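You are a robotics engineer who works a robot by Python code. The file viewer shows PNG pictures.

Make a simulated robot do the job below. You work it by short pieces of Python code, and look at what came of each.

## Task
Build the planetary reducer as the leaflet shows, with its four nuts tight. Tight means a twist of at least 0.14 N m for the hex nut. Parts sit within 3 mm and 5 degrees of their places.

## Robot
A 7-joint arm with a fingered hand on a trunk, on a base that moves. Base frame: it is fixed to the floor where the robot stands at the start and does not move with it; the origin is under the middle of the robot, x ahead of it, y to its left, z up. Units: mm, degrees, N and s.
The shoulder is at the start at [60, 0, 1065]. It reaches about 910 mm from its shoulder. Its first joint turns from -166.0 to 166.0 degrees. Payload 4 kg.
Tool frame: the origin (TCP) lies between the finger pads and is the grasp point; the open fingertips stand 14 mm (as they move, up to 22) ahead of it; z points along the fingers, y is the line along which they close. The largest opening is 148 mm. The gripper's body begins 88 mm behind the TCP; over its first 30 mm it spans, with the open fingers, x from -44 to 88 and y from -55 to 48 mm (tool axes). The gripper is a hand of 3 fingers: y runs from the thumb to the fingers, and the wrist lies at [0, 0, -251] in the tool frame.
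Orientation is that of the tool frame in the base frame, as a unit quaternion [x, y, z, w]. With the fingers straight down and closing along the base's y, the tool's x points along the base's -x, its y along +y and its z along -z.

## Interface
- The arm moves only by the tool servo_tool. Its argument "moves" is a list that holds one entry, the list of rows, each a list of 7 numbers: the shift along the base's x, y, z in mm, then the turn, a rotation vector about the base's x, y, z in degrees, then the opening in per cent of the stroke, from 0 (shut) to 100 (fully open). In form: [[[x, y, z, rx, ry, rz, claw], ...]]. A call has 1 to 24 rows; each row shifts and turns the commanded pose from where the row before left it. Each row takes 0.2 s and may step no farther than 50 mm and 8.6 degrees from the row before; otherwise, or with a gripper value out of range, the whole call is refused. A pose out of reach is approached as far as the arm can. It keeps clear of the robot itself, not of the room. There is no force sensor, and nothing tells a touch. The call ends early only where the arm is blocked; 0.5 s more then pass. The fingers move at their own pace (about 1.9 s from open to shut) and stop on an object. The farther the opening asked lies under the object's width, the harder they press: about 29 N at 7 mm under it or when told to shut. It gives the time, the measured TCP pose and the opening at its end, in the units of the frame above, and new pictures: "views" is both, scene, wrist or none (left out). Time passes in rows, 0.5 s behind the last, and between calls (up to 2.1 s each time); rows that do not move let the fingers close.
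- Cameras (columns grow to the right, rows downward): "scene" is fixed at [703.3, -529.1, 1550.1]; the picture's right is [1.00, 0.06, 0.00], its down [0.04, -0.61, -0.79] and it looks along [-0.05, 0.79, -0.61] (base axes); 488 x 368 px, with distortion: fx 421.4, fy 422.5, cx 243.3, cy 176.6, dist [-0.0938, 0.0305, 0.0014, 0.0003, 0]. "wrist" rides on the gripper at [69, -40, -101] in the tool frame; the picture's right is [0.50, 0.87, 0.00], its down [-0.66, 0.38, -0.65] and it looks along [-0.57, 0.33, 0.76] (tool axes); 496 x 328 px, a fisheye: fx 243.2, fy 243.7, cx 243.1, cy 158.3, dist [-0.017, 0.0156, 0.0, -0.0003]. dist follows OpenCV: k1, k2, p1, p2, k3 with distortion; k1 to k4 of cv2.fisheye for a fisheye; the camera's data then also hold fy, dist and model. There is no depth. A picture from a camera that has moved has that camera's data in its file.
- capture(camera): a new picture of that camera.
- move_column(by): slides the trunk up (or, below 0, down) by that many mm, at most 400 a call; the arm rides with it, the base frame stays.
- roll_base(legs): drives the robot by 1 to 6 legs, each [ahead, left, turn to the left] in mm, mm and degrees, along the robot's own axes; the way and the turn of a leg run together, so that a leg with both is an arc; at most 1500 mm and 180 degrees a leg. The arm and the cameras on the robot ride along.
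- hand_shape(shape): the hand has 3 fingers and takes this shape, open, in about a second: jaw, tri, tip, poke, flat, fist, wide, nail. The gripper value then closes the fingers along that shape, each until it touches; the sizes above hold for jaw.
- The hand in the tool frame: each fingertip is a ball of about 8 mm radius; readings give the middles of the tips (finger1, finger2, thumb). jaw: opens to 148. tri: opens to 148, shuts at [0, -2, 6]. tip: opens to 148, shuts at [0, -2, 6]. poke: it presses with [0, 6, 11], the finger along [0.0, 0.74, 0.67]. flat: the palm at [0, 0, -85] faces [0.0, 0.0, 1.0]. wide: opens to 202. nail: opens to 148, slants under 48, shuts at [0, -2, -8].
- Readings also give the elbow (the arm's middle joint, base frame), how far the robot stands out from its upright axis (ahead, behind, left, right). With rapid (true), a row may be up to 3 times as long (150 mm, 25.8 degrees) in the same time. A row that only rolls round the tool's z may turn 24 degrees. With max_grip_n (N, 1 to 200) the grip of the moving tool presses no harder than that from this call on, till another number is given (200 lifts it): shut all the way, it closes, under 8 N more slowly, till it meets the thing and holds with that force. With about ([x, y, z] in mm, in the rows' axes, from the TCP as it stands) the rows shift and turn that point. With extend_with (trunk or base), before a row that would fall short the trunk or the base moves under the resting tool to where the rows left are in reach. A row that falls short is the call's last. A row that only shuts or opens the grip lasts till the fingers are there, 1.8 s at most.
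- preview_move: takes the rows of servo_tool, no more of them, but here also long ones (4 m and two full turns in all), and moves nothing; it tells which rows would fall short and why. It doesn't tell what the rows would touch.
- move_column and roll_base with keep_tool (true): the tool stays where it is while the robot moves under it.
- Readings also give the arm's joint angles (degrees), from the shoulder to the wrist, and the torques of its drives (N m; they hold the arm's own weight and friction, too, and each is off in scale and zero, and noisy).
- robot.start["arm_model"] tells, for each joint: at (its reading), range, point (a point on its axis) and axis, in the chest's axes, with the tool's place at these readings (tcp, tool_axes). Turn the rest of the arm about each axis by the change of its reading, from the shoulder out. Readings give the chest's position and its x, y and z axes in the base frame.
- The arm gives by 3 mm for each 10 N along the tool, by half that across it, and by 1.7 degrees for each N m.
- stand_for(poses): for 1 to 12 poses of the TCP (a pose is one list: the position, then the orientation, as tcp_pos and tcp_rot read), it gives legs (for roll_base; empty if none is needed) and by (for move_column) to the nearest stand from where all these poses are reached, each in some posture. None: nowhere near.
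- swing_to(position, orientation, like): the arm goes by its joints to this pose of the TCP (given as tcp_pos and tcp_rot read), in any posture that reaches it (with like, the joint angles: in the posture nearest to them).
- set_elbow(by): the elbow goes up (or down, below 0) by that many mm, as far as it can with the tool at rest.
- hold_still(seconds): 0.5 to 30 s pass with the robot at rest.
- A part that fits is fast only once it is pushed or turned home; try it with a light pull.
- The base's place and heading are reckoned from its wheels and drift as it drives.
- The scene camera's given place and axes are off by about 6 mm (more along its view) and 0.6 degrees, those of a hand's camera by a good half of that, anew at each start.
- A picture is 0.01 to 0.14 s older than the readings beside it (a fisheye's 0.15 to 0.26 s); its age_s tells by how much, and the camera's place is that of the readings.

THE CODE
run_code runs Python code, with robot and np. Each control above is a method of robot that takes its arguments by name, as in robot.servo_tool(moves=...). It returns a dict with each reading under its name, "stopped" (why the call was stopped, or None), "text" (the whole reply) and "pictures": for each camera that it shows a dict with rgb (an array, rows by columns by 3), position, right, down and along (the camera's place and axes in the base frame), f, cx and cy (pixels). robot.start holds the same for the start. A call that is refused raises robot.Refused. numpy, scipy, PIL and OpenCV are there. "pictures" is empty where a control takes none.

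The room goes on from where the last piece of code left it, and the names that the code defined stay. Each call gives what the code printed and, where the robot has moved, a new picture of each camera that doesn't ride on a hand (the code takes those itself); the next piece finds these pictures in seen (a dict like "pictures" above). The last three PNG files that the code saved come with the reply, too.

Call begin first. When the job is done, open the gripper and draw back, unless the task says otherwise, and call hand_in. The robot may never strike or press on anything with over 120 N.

Request:
begin()

```text
The code runs in /workdir/runs/start0.
clock: 0.0
tcp_pos: [395.6, 21.7, 1205.5]
tcp_rot: [-0.001, 1.0, 0.001, 0.0]
gripper_width: 148.0
shape: jaw
fingertips: [[70.7, 41.5, 5.9], [-70.9, 41.1, 6.0], [0.3, -82.1, 5.8]]
joint angles: [-9.7, -3.7, -5.6, 90.7, -0.4, 92.9, -85.9]
joint torques: [0.3, -6.38, -0.12, -6.4, -0.06, 0.05, 0.01]
elbow: [74.0, -0.4, 1402.9]
trunk travel left (down, up): [-500.0, 90.0]
robot x, y, heading: [0.2, -2.5, 0.0]
stands out: [478.0, 285.0, 341.0, 261.0]
chest position: [-0.9, 1.1, 1065.0]
chest axes: [[1.0, 0.0, 0.0], [0.0, 1.0, -0.0001], [0.0, 0.0001, 1.0]]
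at 0 s; pictures: scene
```

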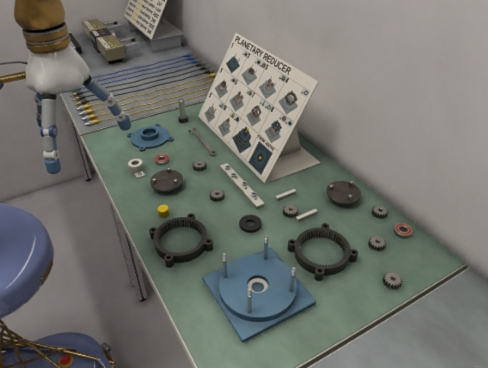

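```python
import json, cv2
from PIL import Image
def show(d,ind=0):
    for k,v in d.items():
        if k=='pictures':
            for c,p in v.items():
                print(c,{a:(b if a!='rgb' else b.shape) for a,b in p.items()})
        else: print(k,v)
show(robot.start)
r=robot.capture(camera='scene'); show(r)
im=r['pictures']['scene']['rgb']
Image.fromarray(im).resize((488*3,368*3),Image.LANCZOS).save('s.png')
r=robot.capture(camera='wrist'); show(r)
im=r['pictures']['wrist']['rgb']
Image.fromarray(im).resize((496*2,328*2),Image.LANCZOS).save('w.png')
```

```text
stopped None
text clock: 0.0
tcp_pos: [395.6, 21.7, 1205.5]
tcp_rot: [-0.001, 1.0, 0.001, 0.0]
gripper_width: 148.0
shape: jaw
fingertips: [[70.7, 41.5, 5.9], [-70.9, 41.1, 6.0], [0.3, -82.1, 5.8]]
joint angles: [-9.7, -3.7, -5.6, 90.7, -0.4, 92.9, -85.9]
joint torques: [0.3, -6.38, -0.12, -6.4, -0.06, 0.05, 0.01]
elbow: [74.0, -0.4, 1402.9]
trunk travel left (down, up): [-500.0, 90.0]
robot x, y, heading: [0.2, -2.5, 0.0]
stands out: [478.0, 285.0, 341.0, 261.0]
chest position: [-0.9, 1.1, 1065.0]
chest axes: [[1.0, 0.0, 0.0], [0.0, 1.0, -0.0001], [0.0, 0.0001, 1.0]]
clock 0.0
tcp_pos [395.6, 21.7, 1205.5]
tcp_rot [-0.001, 1.0, 0.001, 0.0]
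gripper_width 148.0
shape jaw
fingertips [[70.7, 41.5, 5.9], [-70.9, 41.1, 6.0], [0.3, -82.1, 5.8]]
joint angles [-9.7, -3.7, -5.6, 90.7, -0.4, 92.9, -85.9]
joint torques [0.3, -6.38, -0.12, -6.4, -0.06, 0.05, 0.01]
elbow [74.0, -0.4, 1402.9]
trunk travel left (down, up) [-500.0, 90.0]
robot x, y, heading [0.2, -2.5, 0.0]
stands out [478.0, 285.0, 341.0, 261.0]
chest position [-0.9, 1.1, 1065.0]
chest axes [[1.0, 0.0, 0.0], [0.0, 1.0, -0.0001], [0.0, 0.0001, 1.0]]
scene {'position': array([ 703.3, -529.1, 1550.1]), 'right': array([0.9983, 0.0583, 0.    ]), 'down': array([ 0.0355, -0.6087, -0.7926]), 'along': array([-0.0462,  0.7913, -0.6097]), 'f': 421.4, 'cx': 243.3, 'cy': 176.6, 'fy': 422.5, 'dist': array([-0.0938,  0.0305,  0.0014,  0.0003,  0.    ]), 'model': 'radial', 'age_s': 0.032, 'rgb': (368, 488, 3)}
wrist {'position': array([ 327.9,  -17.3, 1305.1]), 'right': array([-0.5004,  0.8657, -0.0013]), 'down': array([0.6546, 0.3793, 0.654 ]), 'along': array([ 0.5667,  0.3264, -0.7565]), 'f': 243.2, 'cx': 243.1, 'cy': 158.3, 'fy': 243.7, 'dist': array([-0.017 ,  0.0156,  0.    , -0.0003]), 'model': 'fisheye', 'age_s': 0.211, 'rgb': (328, 496, 3)}
arm_model {'at': [-9.75, -3.7, -5.57, 90.71, -0.36, 92.93, -85.88], 'range': [[-164.0, 164.0], [-84.0, 118.0], [-147.0, 147.0], [2.0, 147.0], [-164.0, 164.0], [-115.0, 115.0], [-172.0, 172.0]], 'point': [[60.0, -0.1, -161.7], [60.0, -0.1, 0.2], [53.6, -1.2, 101.0], [74.9, -1.1, 338.4], [176.1, 6.0, 380.3], [395.2, 22.0, 391.7], [395.2, 22.0, 321.7]], 'axis': [[0.0, 0.0001, -1.0], [-0.1693, 0.9856, 0.0001], [-0.0636, -0.011, 0.9979], [-0.0731, 0.9973, 0.0063], [0.996, 0.0727, 0.0518], [-0.0728, 0.9973, 0.0], [0.0007, 0.0, -1.0]], 'slides': [False, False, False, False, False, False, False], 'tcp': [395.3, 22.0, 141.0], 'tool_axes':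 [[-1.0, -0.001, -0.0007], [-0.001, 1.0, 0.0], [0.0007, 0.0, -1.0]]}
stopped None
text taken
taken 
scene {'position': array([ 703.3, -529.1, 1550.1]), 'right': array([0.9983, 0.0583, 0.    ]), 'down': array([ 0.0355, -0.6087, -0.7926]), 'along': array([-0.0462,  0.7913, -0.6097]), 'f': 421.4, 'cx': 243.3, 'cy': 176.6, 'fy': 422.5, 'dist': array([-0.0938,  0.0305,  0.0014,  0.0003,  0.    ]), 'model': 'radial', 'age_s': 0.032, 'rgb': (368, 488, 3)}
stopped None
text taken
taken 
wrist {'position': array([ 327.9,  -17.3, 1305.1]), 'right': array([-0.5004,  0.8657, -0.0013]), 'down': array([0.6546, 0.3793, 0.654 ]), 'along': array([ 0.5667,  0.3264, -0.7565]), 'f': 243.2, 'cx': 243.1, 'cy': 158.3, 'fy': 243.7, 'dist': array([-0.017 ,  0.0156,  0.    , -0.0003]), 'model': 'fisheye', 'age_s': 0.211, 'rgb': (328, 496, 3)}
at 0 s; pictures: s.png, w.png
```

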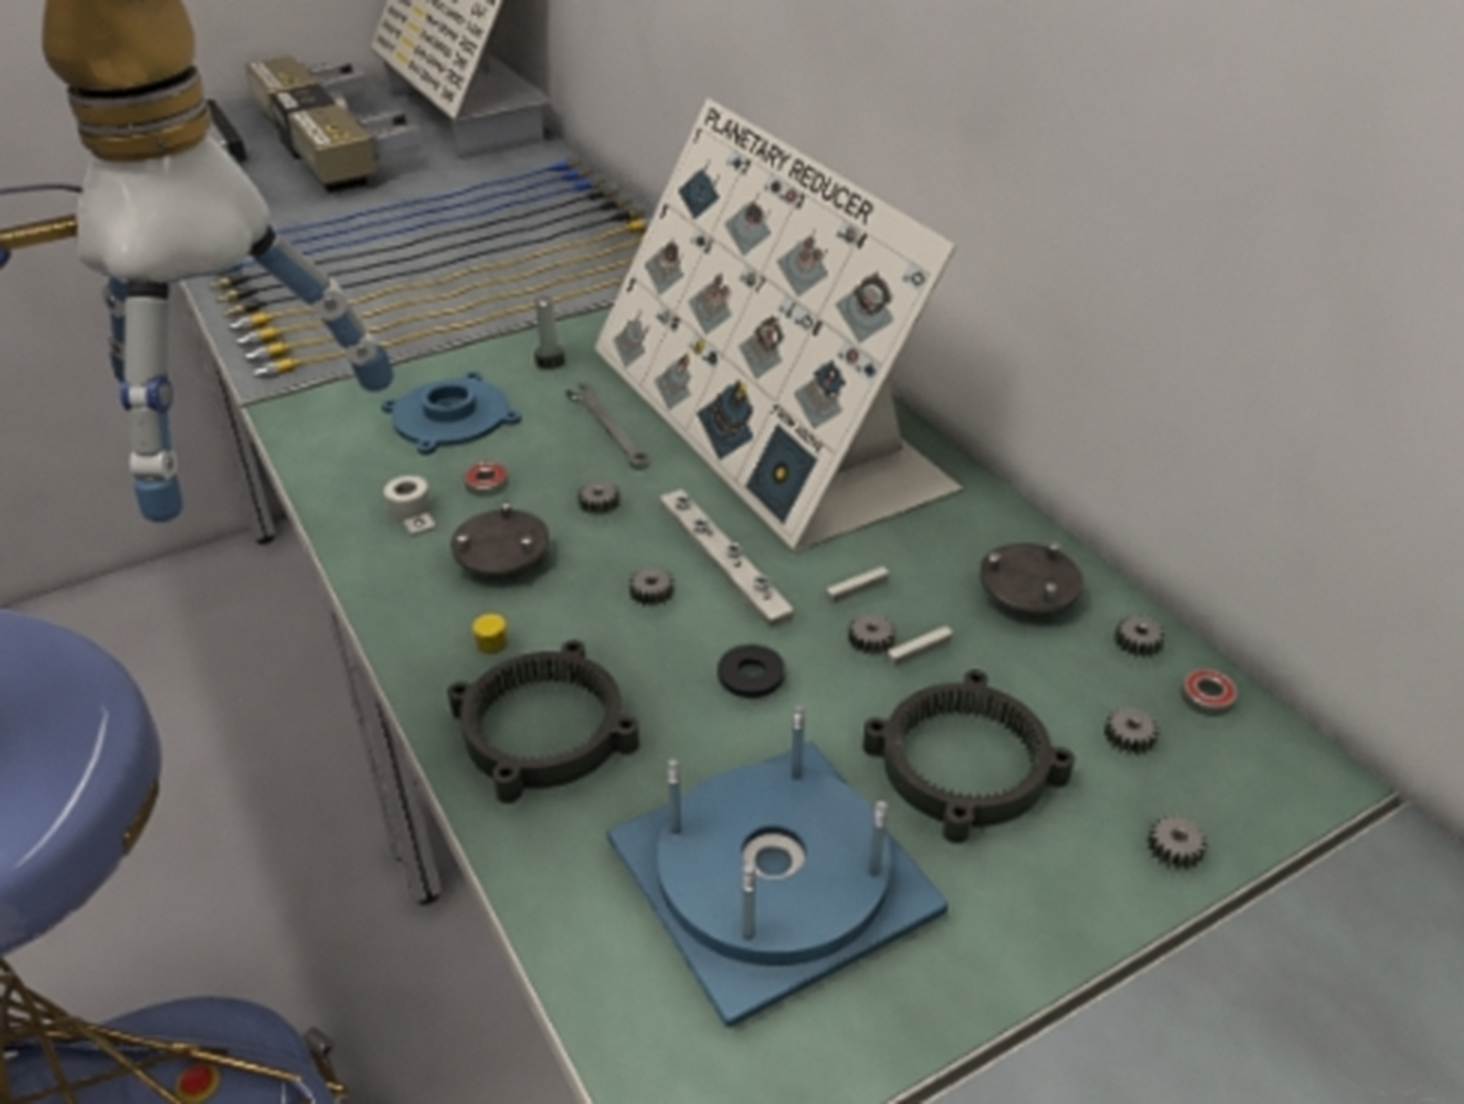

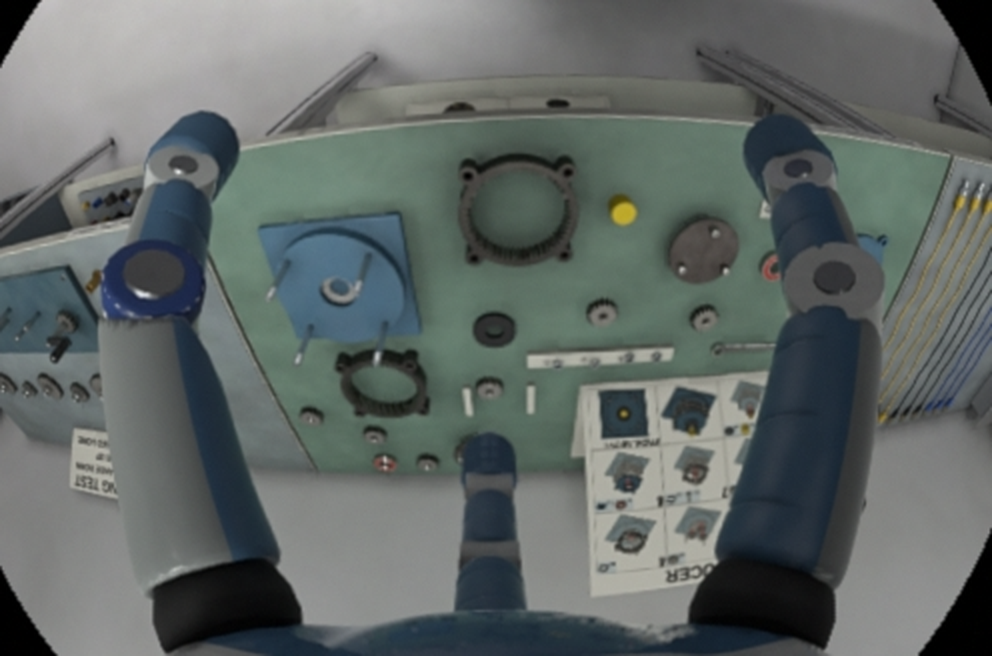

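```python
lib = r'''
import numpy as np, cv2, pickle, os
from PIL import Image, ImageDraw
from scipy.spatial.transform import Rotation as Rot
np.set_printoptions(precision=2, suppress=True, linewidth=160)
def camR(p):
    R=np.array([p['right'],p['down'],p['along']],float).T
    u,s,vt=np.linalg.svd(R); return u@vt
def K_(p): return np.array([[p['f'],0,p['cx']],[0,p['fy'],p['cy']],[0,0,1.]])
def ray(p,uv):
    uv=np.array(uv,float).reshape(-1,1,2)
    if p['model']=='fisheye':
        x=(uv[:,0,0]-p['cx'])/p['f']; y=(uv[:,0,1]-p['cy'])/p['fy']
        td=np.hypot(x,y)+1e-12; t=td.copy(); k=p['dist']
        for _ in range(10):
            t=td/(1+k[0]*t**2+k[1]*t**4+k[2]*t**6+k[3]*t**8)
        d=np.stack([np.sin(t)*x/td,np.sin(t)*y/td,np.cos(t)],1)
    else:
        n=cv2.undistortPoints(uv,K_(p),np.array(p['dist'],float))[:,0]
        d=np.c_[n,np.ones(len(n))]; d/=np.linalg.norm(d,axis=1)[:,None]
    return d@camR(p).T
def proj(p,X):
    X=np.array(X,float); sh=X.shape[:-1]; X=X.reshape(-1,3)
    c=(X-np.array(p['position']))@camR(p)
    k=p['dist']
    if p['model']=='fisheye':
        r=np.hypot(c[:,0],c[:,1])+1e-12; t=np.arctan2(r,c[:,2])
        td=t*(1+k[0]*t**2+k[1]*t**4+k[2]*t**6+k[3]*t**8)
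        uv=np.stack([p['f']*td*c[:,0]/r+p['cx'],p['fy']*td*c[:,1]/r+p['cy']],1)
    else:
        x=c[:,0]/c[:,2];y=c[:,1]/c[:,2];r2=x*x+y*y
        g=1+k[0]*r2+k[1]*r2**2+k[4]*r2**3
        xd=x*g+2*k[2]*x*y+k[3]*(r2+2*x*x); yd=y*g+k[2]*(r2+2*y*y)+2*k[3]*x*y
        uv=np.stack([p['f']*xd+p['cx'],p['fy']*yd+p['cy']],1)
    return uv.reshape(sh+(2,))
def onz(p,uv,z):
    d=ray(p,uv); o=np.array(p['position']); X=o+d*((z-o[2])/d[:,2])[:,None]
    return X[0] if len(X)==1 else X
def tri(obs):
    A=np.zeros((3,3));b=np.zeros(3)
    for p,uv in obs:
        d=ray(p,uv)[0];M=np.eye(3)-np.outer(d,d);A+=M;b+=M@np.array(p['position'])
    X=np.linalg.solve(A,b)
    return X,[float(np.linalg.norm(proj(p,X)-np.array(uv))) for p,uv in obs]
def save(im,name,s=1):
    if s!=1: im=cv2.resize(im,None,fx=s,fy=s,interpolation=cv2.INTER_CUBIC)
    Image.fromarray(im).save(name)
def warp_plane(p,o,ex,ey,w,h,s):
    # o: centre; ex: picture right; ey: picture down; w,h in mm; s px per mm
    xs=(np.arange(int(w*s))+0.5)/s-w/2; ys=(np.arange(int(h*s))+0.5)/s-h/2
    X=np.array(o)[None,None]+xs[None,:,None]*np.array(ex)+ys[:,None,None]*np.array(ey)
    uv=proj(p,X).astype(np.float32)
    return cv2.remap(p['rgb'],uv[...,0],uv[...,1],cv2.INTER_CUBIC)
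'''
open('/workdir/lib.py','w').write(lib); exec(lib)
S0=robot.start['pictures']['scene']; W0=r['pictures']['wrist']
def sc(u,v,s): return ((u+0.5)/s-0.5,(v+0.5)/s-0.5)
for n,a,b in [('yellow',(490,626),(623,211)),('blackring',(751,666),(494,329)),('basehole',(772,853),(342,290)),('g',(651,580),(602,313)),('g2',(599,492),(706,319)),('leafBR',(795,548),(580,386)),('leafTR',(955,245),(591,596)),('strip',(770,620),(527,354)),('basec',(608,835),(400,212)),('basec2',(728,1018),(260,226))]:
    print(n,tri([(S0,sc(*a,3)),(W0,sc(*b,2))]))
```

```text
yellow (array([461.46, 225.87, 860.73]), [0.3965631833538759, 0.4539130610923176])
blackring (array([676.35, 194.36, 857.9 ]), [0.5084207726638965, 0.48181010896465004])
basehole (array([699.76,   3.4 , 872.43]), [0.21533914128056647, 0.18242757308200935])
g (array([586.47, 295.66, 857.93]), [0.2300882824155012, 0.23892824741581076])
g2 (array([522.89, 430.05, 852.83]), [0.37370957165997143, 0.3967967637205642])
leafBR (array([709.38, 355.11, 854.33]), [0.6966268591537244, 0.6471344069083652])
leafTR (array([ 830.13,  434.69, 1114.48]), [1.74692203217836, 1.447268010546575])
strip (array([690.3 , 251.81, 858.44]), [0.35046534105595917, 0.3309490847464981])
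basec (array([585.35,  25.08, 854.21]), [0.3844464778707694, 0.364740477049547])
basec2 (array([ 675.59, -113.51,  858.46]), [1.3369662872433132, 1.0199437946397782])
at 0 s; pictures: none, as the robot has not moved
```

```python
def topview(p,c,z,w,h,s,grid=50):
    # up = +x, left = +y
    im=warp_plane(p,[c[0],c[1],z],[0,-1,0],[-1,0,0],w,h,s).copy()
    if grid:
        for x in np.arange(np.ceil((c[0]-h/2)/grid)*grid,c[0]+h/2,grid):
            v=int((c[0]+h/2-x)*s); cv2.line(im,(0,v),(12,v),(255,255,0),1); cv2.putText(im,'%d'%x,(14,v+4),0,0.4,(255,255,0),1)
            for y in np.arange(np.ceil((c[1]-w/2)/grid)*grid,c[1]+w/2,grid):
                u=int((c[1]+w/2-y)*s); cv2.circle(im,(u,v),1,(255,255,0),-1)
        for y in np.arange(np.ceil((c[1]-w/2)/grid)*grid,c[1]+w/2,grid):
            u=int((c[1]+w/2-y)*s); cv2.line(im,(u,0),(u,12),(255,255,0),1); cv2.putText(im,'%d'%y,(u-12,24),0,0.4,(255,255,0),1)
    return im
save(topview(S0,(650,350),853,1200,1100,1.1),'t1.png')
save(topview(W0,(650,350),853,1200,1100,1.1),'t2.png')
```

```text
at 0 s; pictures: t1.png, t2.png
```

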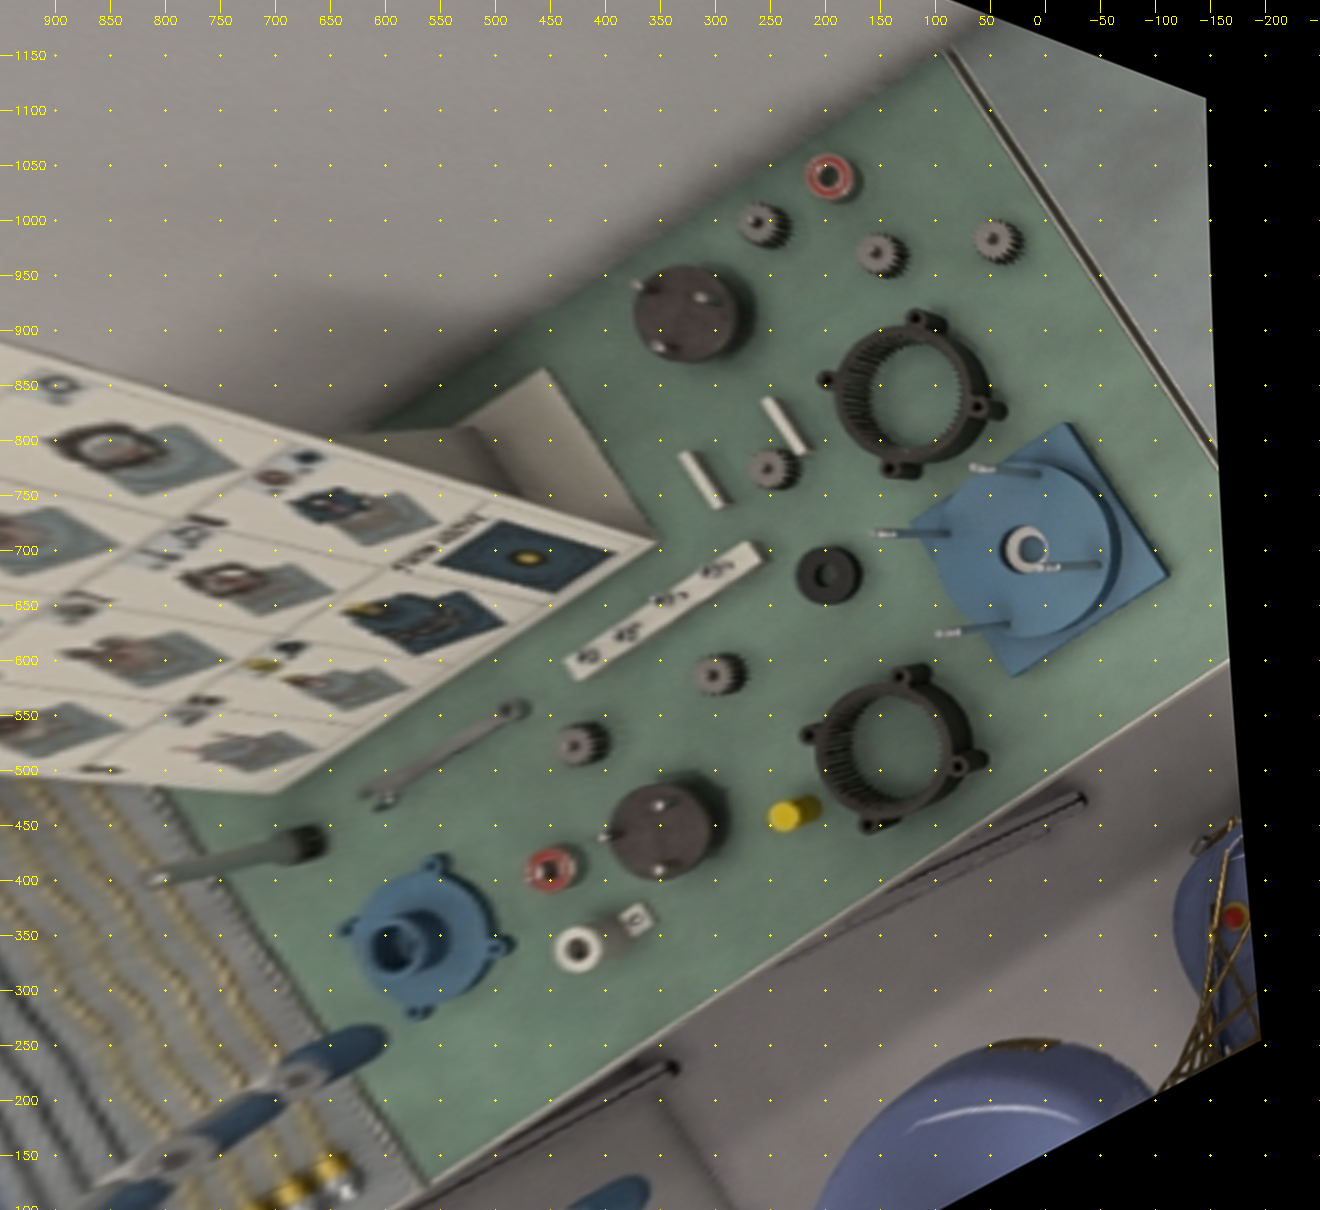

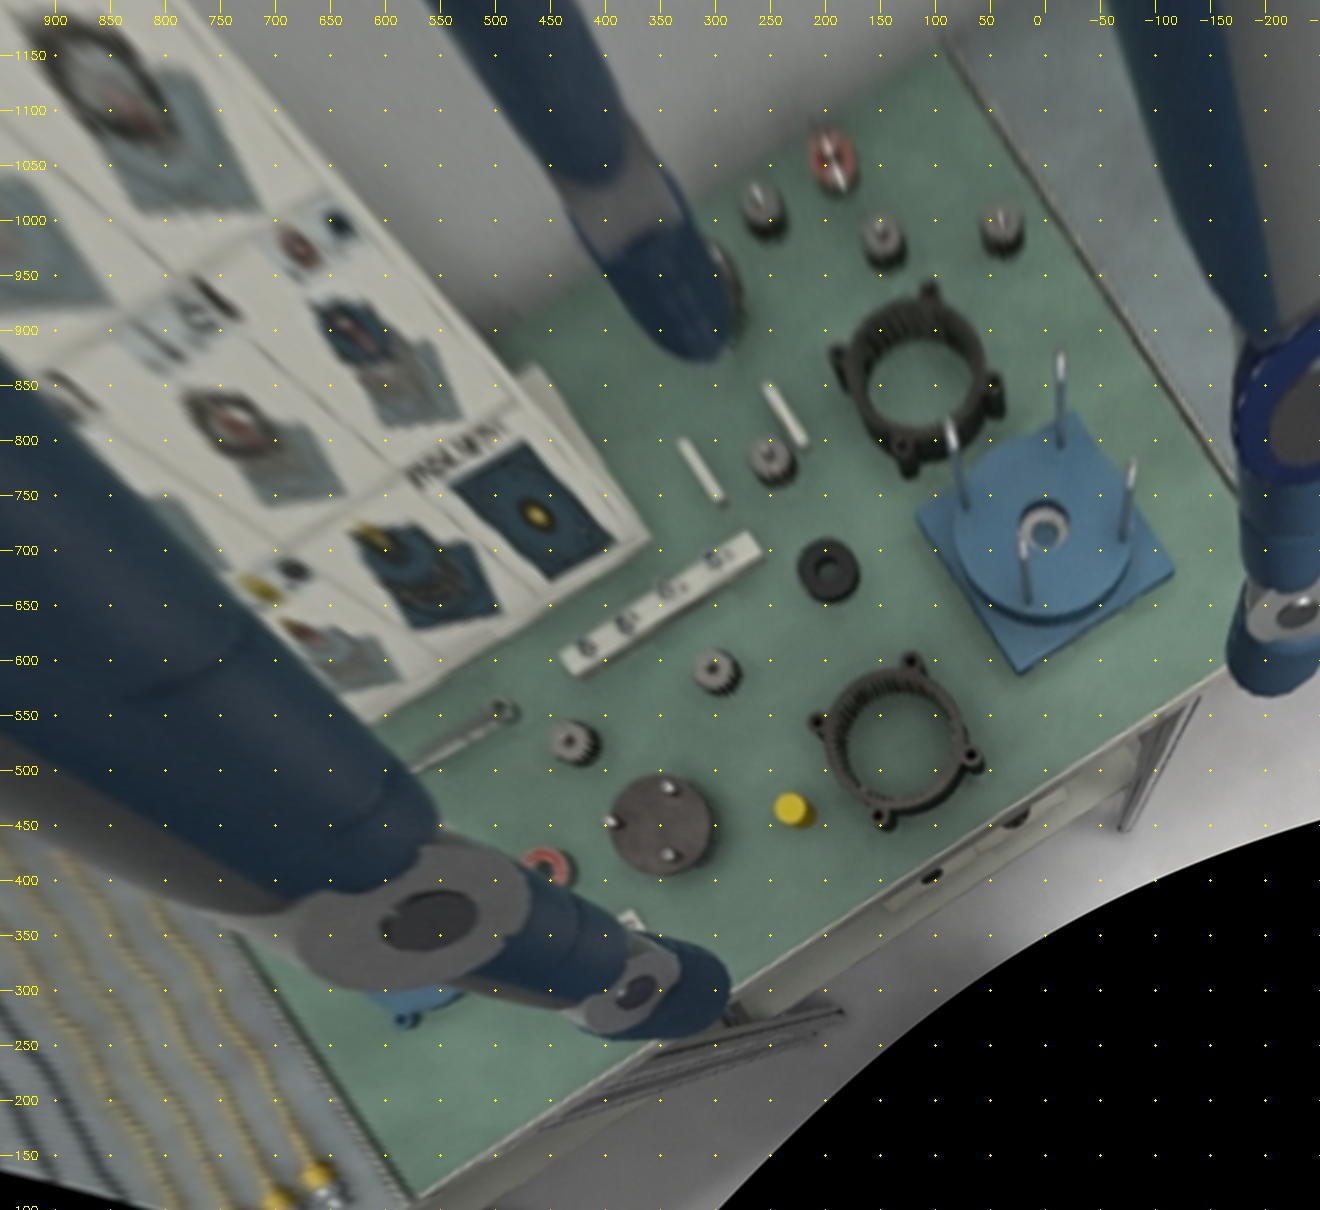

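```python
import time
lib2=r'''
ST={}
def upd(r):
    if 'tcp_pos' in r:
        ST['r']=r; ST['p']=np.array(r['tcp_pos'],float); ST['R']=Rot.from_quat(r['tcp_rot'])
    return r
def brief(r=None):
    r=r or ST['r']
    print('t',r['clock'],'p',r['tcp_pos'],'q',r['tcp_rot'],'w',r['gripper_width'],'J',r['joint angles'],'stop',r['stopped'])
def Rdown(yaw):  # yaw 0: tool y along base y
    return Rot.from_euler('z',yaw,degrees=True)*Rot.from_quat([0,1,0,0])
def mkrows(p0,R0,p1,R1,claw,step=40,astep=8):
    dp=np.array(p1,float)-p0; rv=(R1*R0.inv()).as_rotvec(degrees=True)
    n=int(max(1,np.ceil(np.linalg.norm(dp)/step),np.ceil(np.linalg.norm(rv)/astep)))
    return [[float(a) for a in list(dp/n)+list(rv/n)+[claw]] for _ in range(n)]
def run(rows,**kw):
    for i in range(0,len(rows),24):
        r=upd(robot.servo_tool(moves=[rows[i:i+24]],**kw))
        if r['stopped']: print('STOPPED',r['stopped']); break
    return r
def prev(p1,R1):
    rows=mkrows(ST['p'],ST['R'],p1,R1,ST['claw'],200,45)
    r=robot.preview_move(moves=[rows]); return r['text']
'''
open('/workdir/lib2.py','w').write(lib2); exec(lib2)
upd(robot.start); ST['claw']=100
Lc=np.array([655,567,985.]); Ln=np.array([-0.73,-0.487,0.485]); Ln/=np.linalg.norm(Ln)
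# tool: straight down with yaw so camera looks at 33 deg, then tilt up by 30 deg
h=np.array([np.cos(np.radians(33.5)),np.sin(np.radians(33.5)),0]); l=np.array([-h[1],h[0],0])
CAMT=np.array([69,-40,-101.])
R1=Rot.from_rotvec(-l*np.radians(30))*Rdown(3.5)
cam=Lc+Ln*290
p1=cam-R1.apply(CAMT); print(p1,R1.apply([0,0,1]))
print(prev(p1,R1))
```

```text
[ 543.49  492.26 1077.69] [ 0.42  0.28 -0.87]
every row is in reach
fingertips at the last pose, as now bent (base frame): [[477.0, 534.0, 1052.0], [605.0, 534.0, 1114.0], [555.0, 416.0, 1052.0]]
at 0 s; pictures: scene
```

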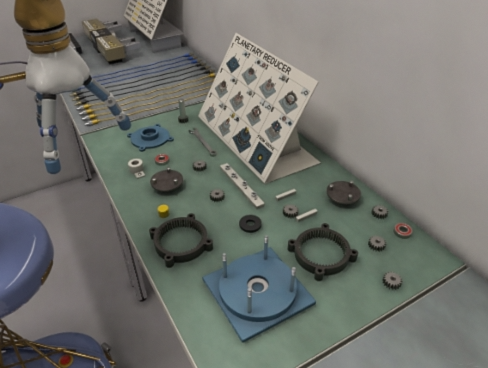

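```python
def go(p1,R1=None,claw=None,step=40,astep=8,**kw):
    if R1 is None: R1=ST['R']
    if claw is not None: ST['claw']=claw
    return run(mkrows(ST['p'],ST['R'],p1,R1,ST['claw'],step,astep),**kw)
PICS=[]
def snap(cam='wrist',wait=0):
    if wait: upd(robot.hold_still(seconds=wait))
    p=robot.capture(camera=cam)['pictures'][cam]
    p=dict(p); p['tcp']=ST['p'].copy(); p['Rt']=ST['R']; p['base']=ST['r']['robot x, y, heading']; p['tips']=ST['r']['fingertips']; p['J']=ST['r']['joint angles']; p['id']=len(PICS)
    PICS.append(p); return p
go(p1,R1); brief()
w=snap(wait=0.5); brief()
Lx=-l; Lup=np.cross(Ln,Lx); print(Lup)
save(warp_plane(w,Lc,Lx,-Lup,480,360,3),'a.png'); save(w['rgb'],'w.png',2)
```

```text
t 3.2 p [543.6, 490.7, 1076.5] q [-0.027, 0.966, 0.135, 0.218] w 148.0 J [-43.2, 40.0, 9.5, 57.6, -16.9, 54.7, -38.0] stop None
t 3.7 p [543.7, 490.7, 1076.7] q [-0.027, 0.966, 0.134, 0.221] w 148.0 J [-43.2, 39.9, 9.4, 57.8, -17.0, 54.5, -37.9] stop None
[0.4  0.27 0.88]
at 4 s; pictures: scene, a.png, w.png
```

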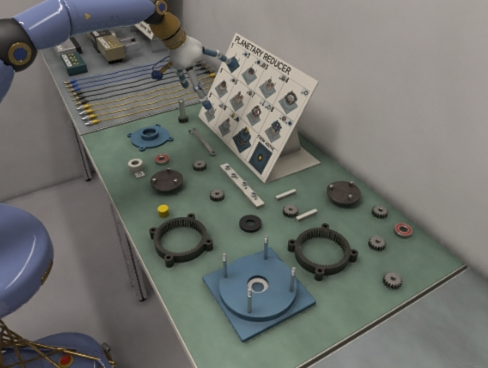

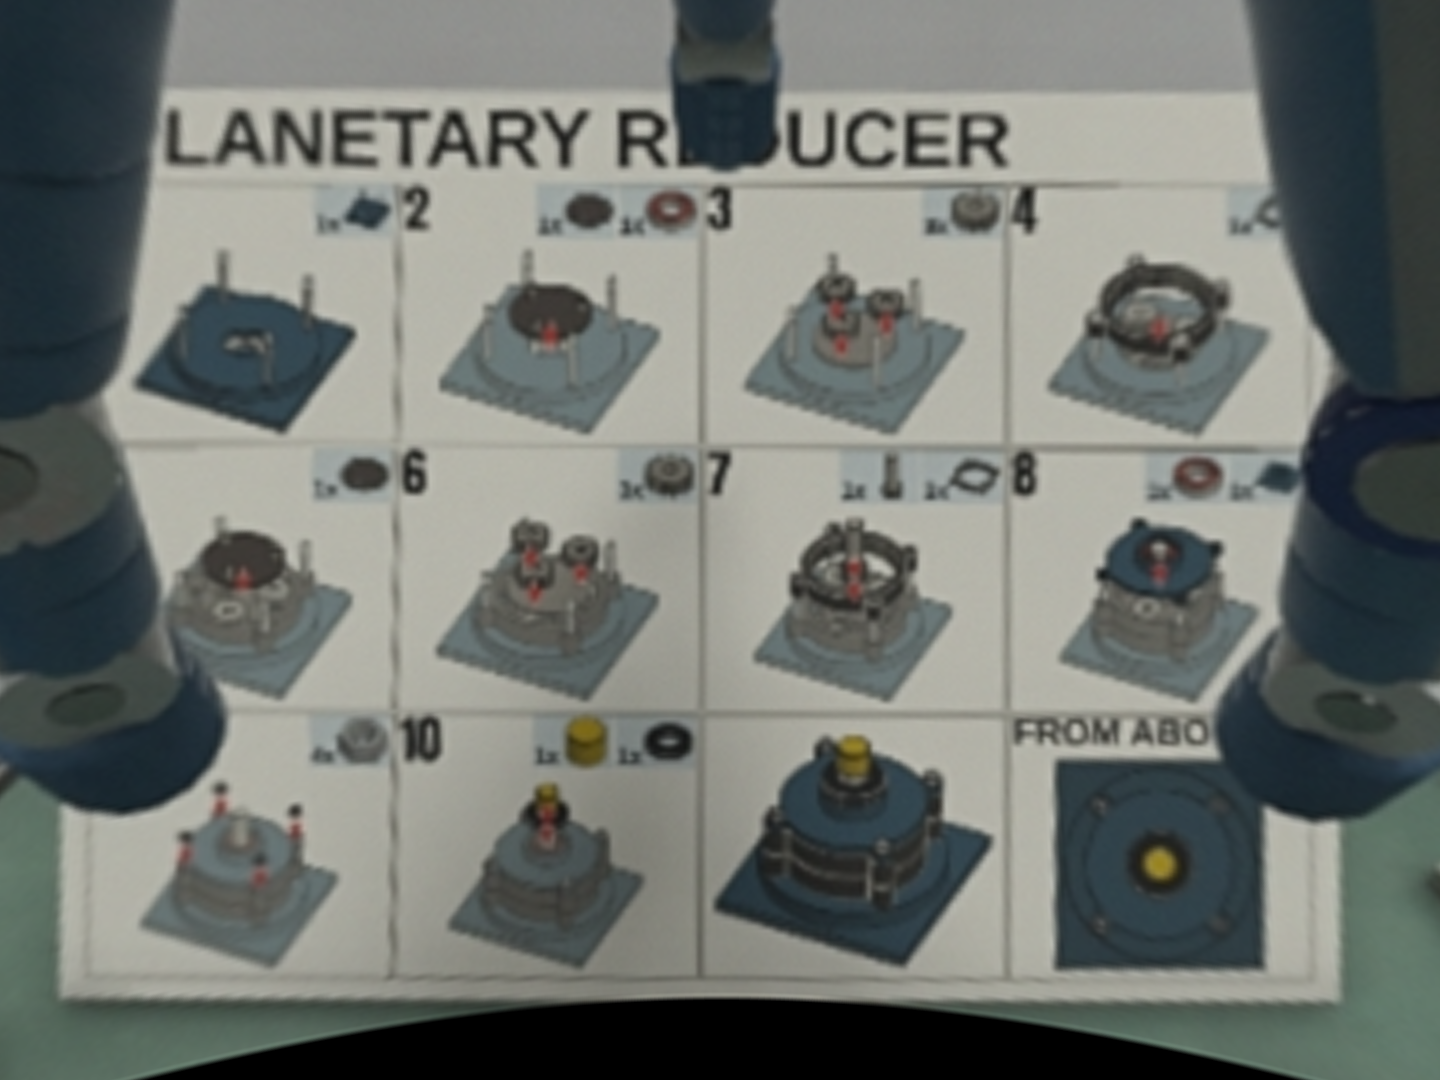

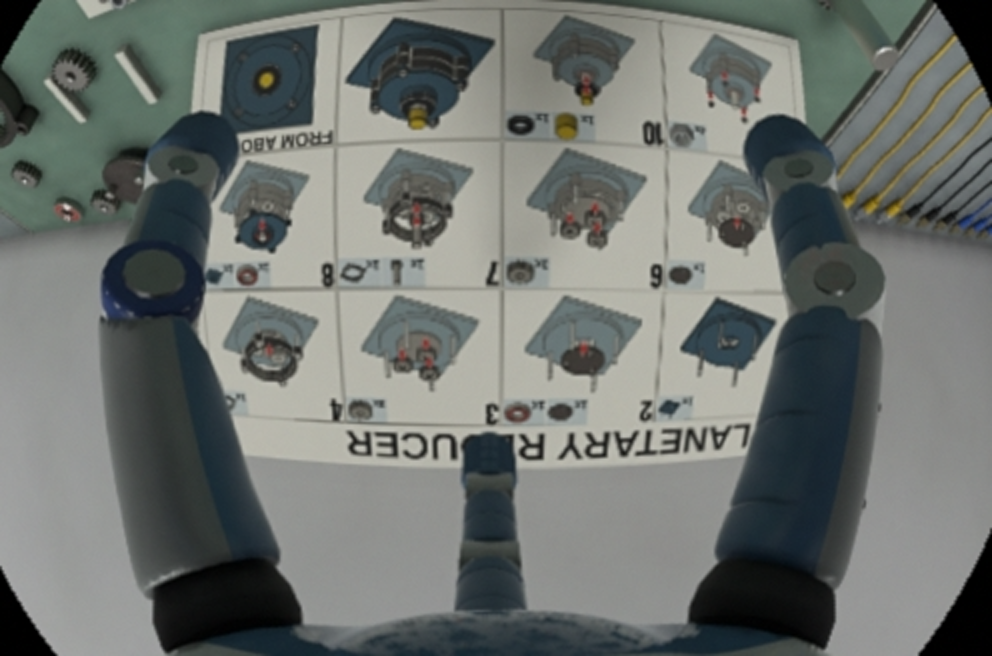

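```python
R2=Rot.from_rotvec(-l*np.radians(55))*Rdown(3.5)
def leafview(x,y,d=42):
    p=Lc+Lx*x+Lup*(y+20)+Ln*d
    tips=[p+R2.apply(t) for t in ([71,41,6],[-71,41,6],[0,-82,6])]
    print('clear',[round((t-Lc)@Ln-8) for t in tips],'z',[round(t[2]) for t in tips])
    go(p,R2); w=snap(wait=0.5)
    return w, warp_plane(w,Lc+Lx*x+Lup*y,Lx,-Lup,130,100,5)
go(Lc+Ln*110+Lup*96,R2)
ims=[]
for x in (-158,-57,44,147):
    w,im=leafview(x,76); ims.append(im)
save(np.vstack([np.hstack(ims[:2]),np.hstack(ims[2:])]),'a.png'); brief()
```

```text
clear [32, 19, 32] z [1052, 1153, 1052]
clear [32, 19, 32] z [1052, 1153, 1052]
clear [32, 20, 33] z [1052, 1153, 1052]
clear [33, 20, 33] z [1052, 1153, 1052]
t 11.3 p [744.8, 450.7, 1088.5] q [-0.027, 0.887, 0.243, 0.393] w 148.0 J [-28.0, 53.0, 13.4, 45.8, -18.4, 27.3, -50.8] stop None
at 11 s; pictures: scene, a.png
```

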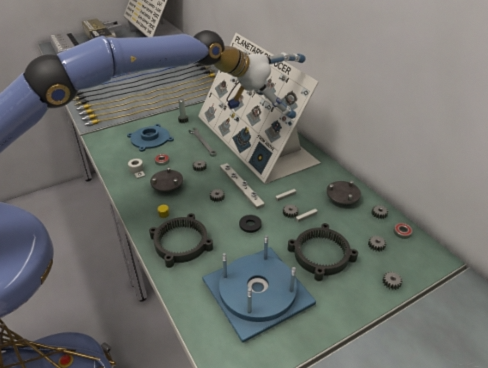

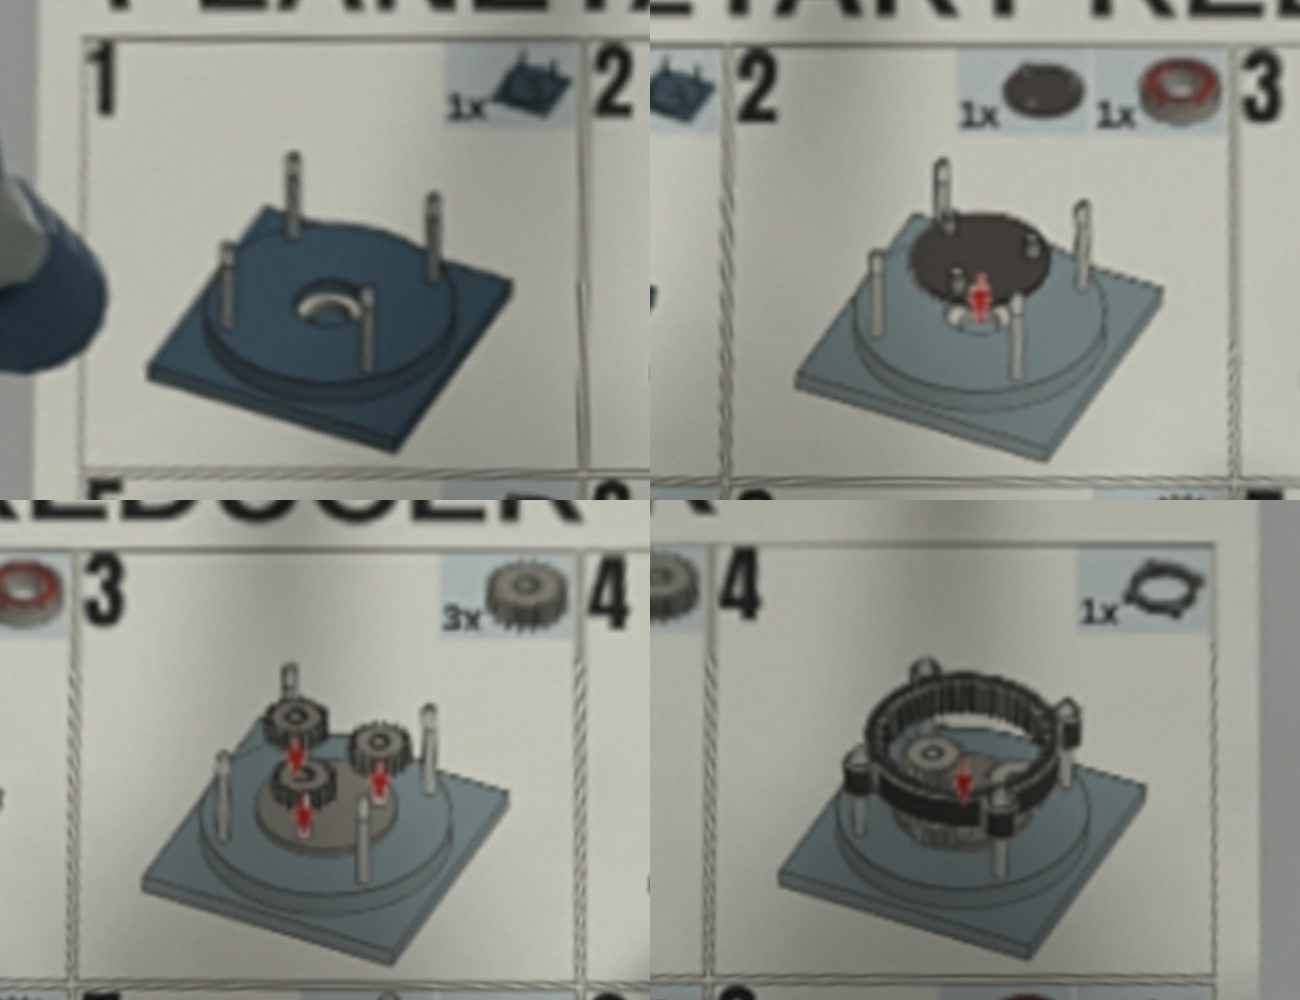

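```python
ims=[]
for x in (147,44,-57,-158):
    w,im=leafview(x,-13,44); ims.append(im)
ims=ims[::-1]
save(np.vstack([np.hstack(ims[:2]),np.hstack(ims[2:])]),'a.png'); brief()
save(np.vstack([np.hstack([warp_plane(PICS[-1-i],Lc+Lx*x+Lup*-102,Lx,-Lup,130,100,5) for i,x in ((0,-158),(1,-57))]),np.hstack([warp_plane(PICS[-1-i],Lc+Lx*x+Lup*-102,Lx,-Lup,130,100,5) for i,x in ((2,44),(3,147))])]),'b.png')
```

```text
clear [35, 22, 35] z [975, 1076, 975]
clear [34, 22, 35] z [975, 1076, 975]
clear [34, 21, 34] z [975, 1076, 975]
clear [34, 21, 34] z [975, 1076, 975]
t 18.1 p [540.0, 677.4, 1012.2] q [-0.026, 0.886, 0.244, 0.394] w 148.0 J [-67.9, 64.5, -20.9, 38.1, -16.2, 31.1, -16.0] stop None
at 18 s; pictures: scene, a.png, b.png
```

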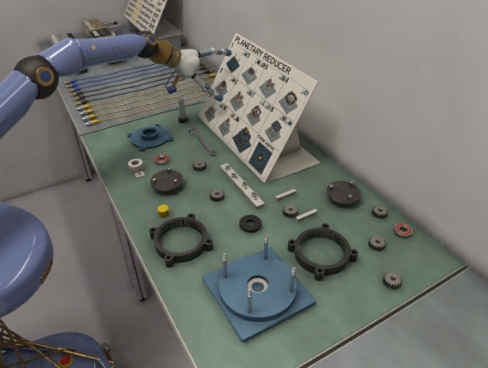

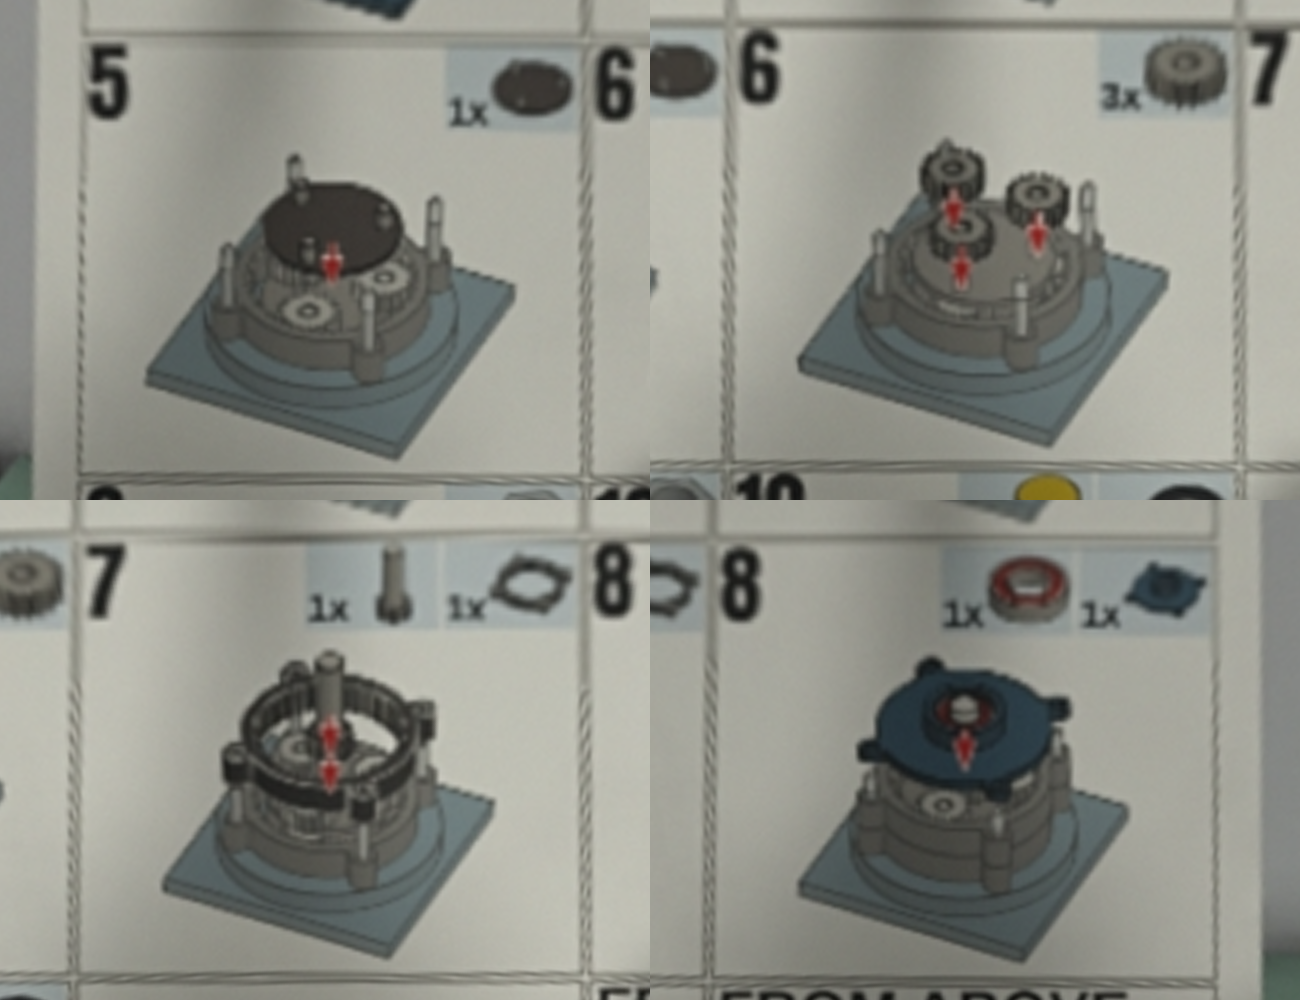

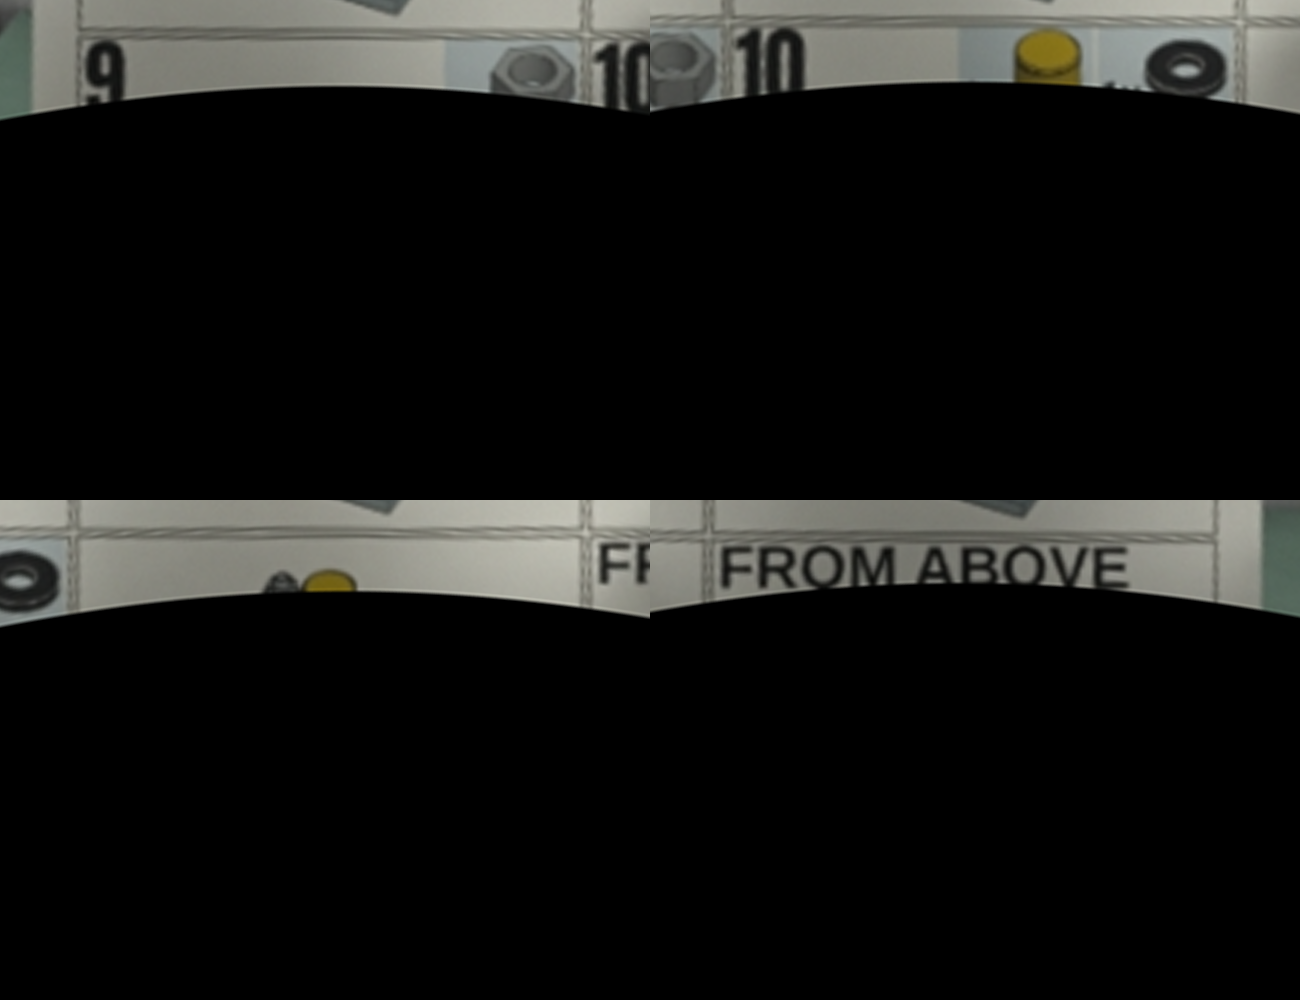

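```python
go(Lc+Lx*-60+Lup*20+Ln*100,R2)
go(Lc+Lx*-60+Lup*-30+Ln*90,R1)
ims=[]
for xs in ((-107,(-158,-57)),(95,(44,147))):
    p=Lc+Lx*xs[0]+Lup*(-50)+Ln*80
    tips=[p+R1.apply(t) for t in ([71,41,6],[-71,41,6],[0,-82,6])]
    print('clear',[round((t-Lc)@Ln-8) for t in tips],'z',[round(t[2]) for t in tips])
    go(p,R1); w=snap(wait=0.5)
    ims.append(warp_plane(w,Lc+Lx*xs[0]+Lup*-102,Lx,-Lup,230,100,5.5))
save(np.vstack(ims),'a.png'); brief()
```

```text
clear [87, 24, 88] z [954, 1016, 954]
clear [88, 25, 89] z [954, 1016, 954]
t 24.2 p [630.0, 433.9, 980.7] q [-0.027, 0.966, 0.134, 0.221] w 148.0 J [-36.8, 47.7, 2.9, 61.2, -7.1, 41.5, -51.2] stop None
at 24 s; pictures: scene, a.png
```

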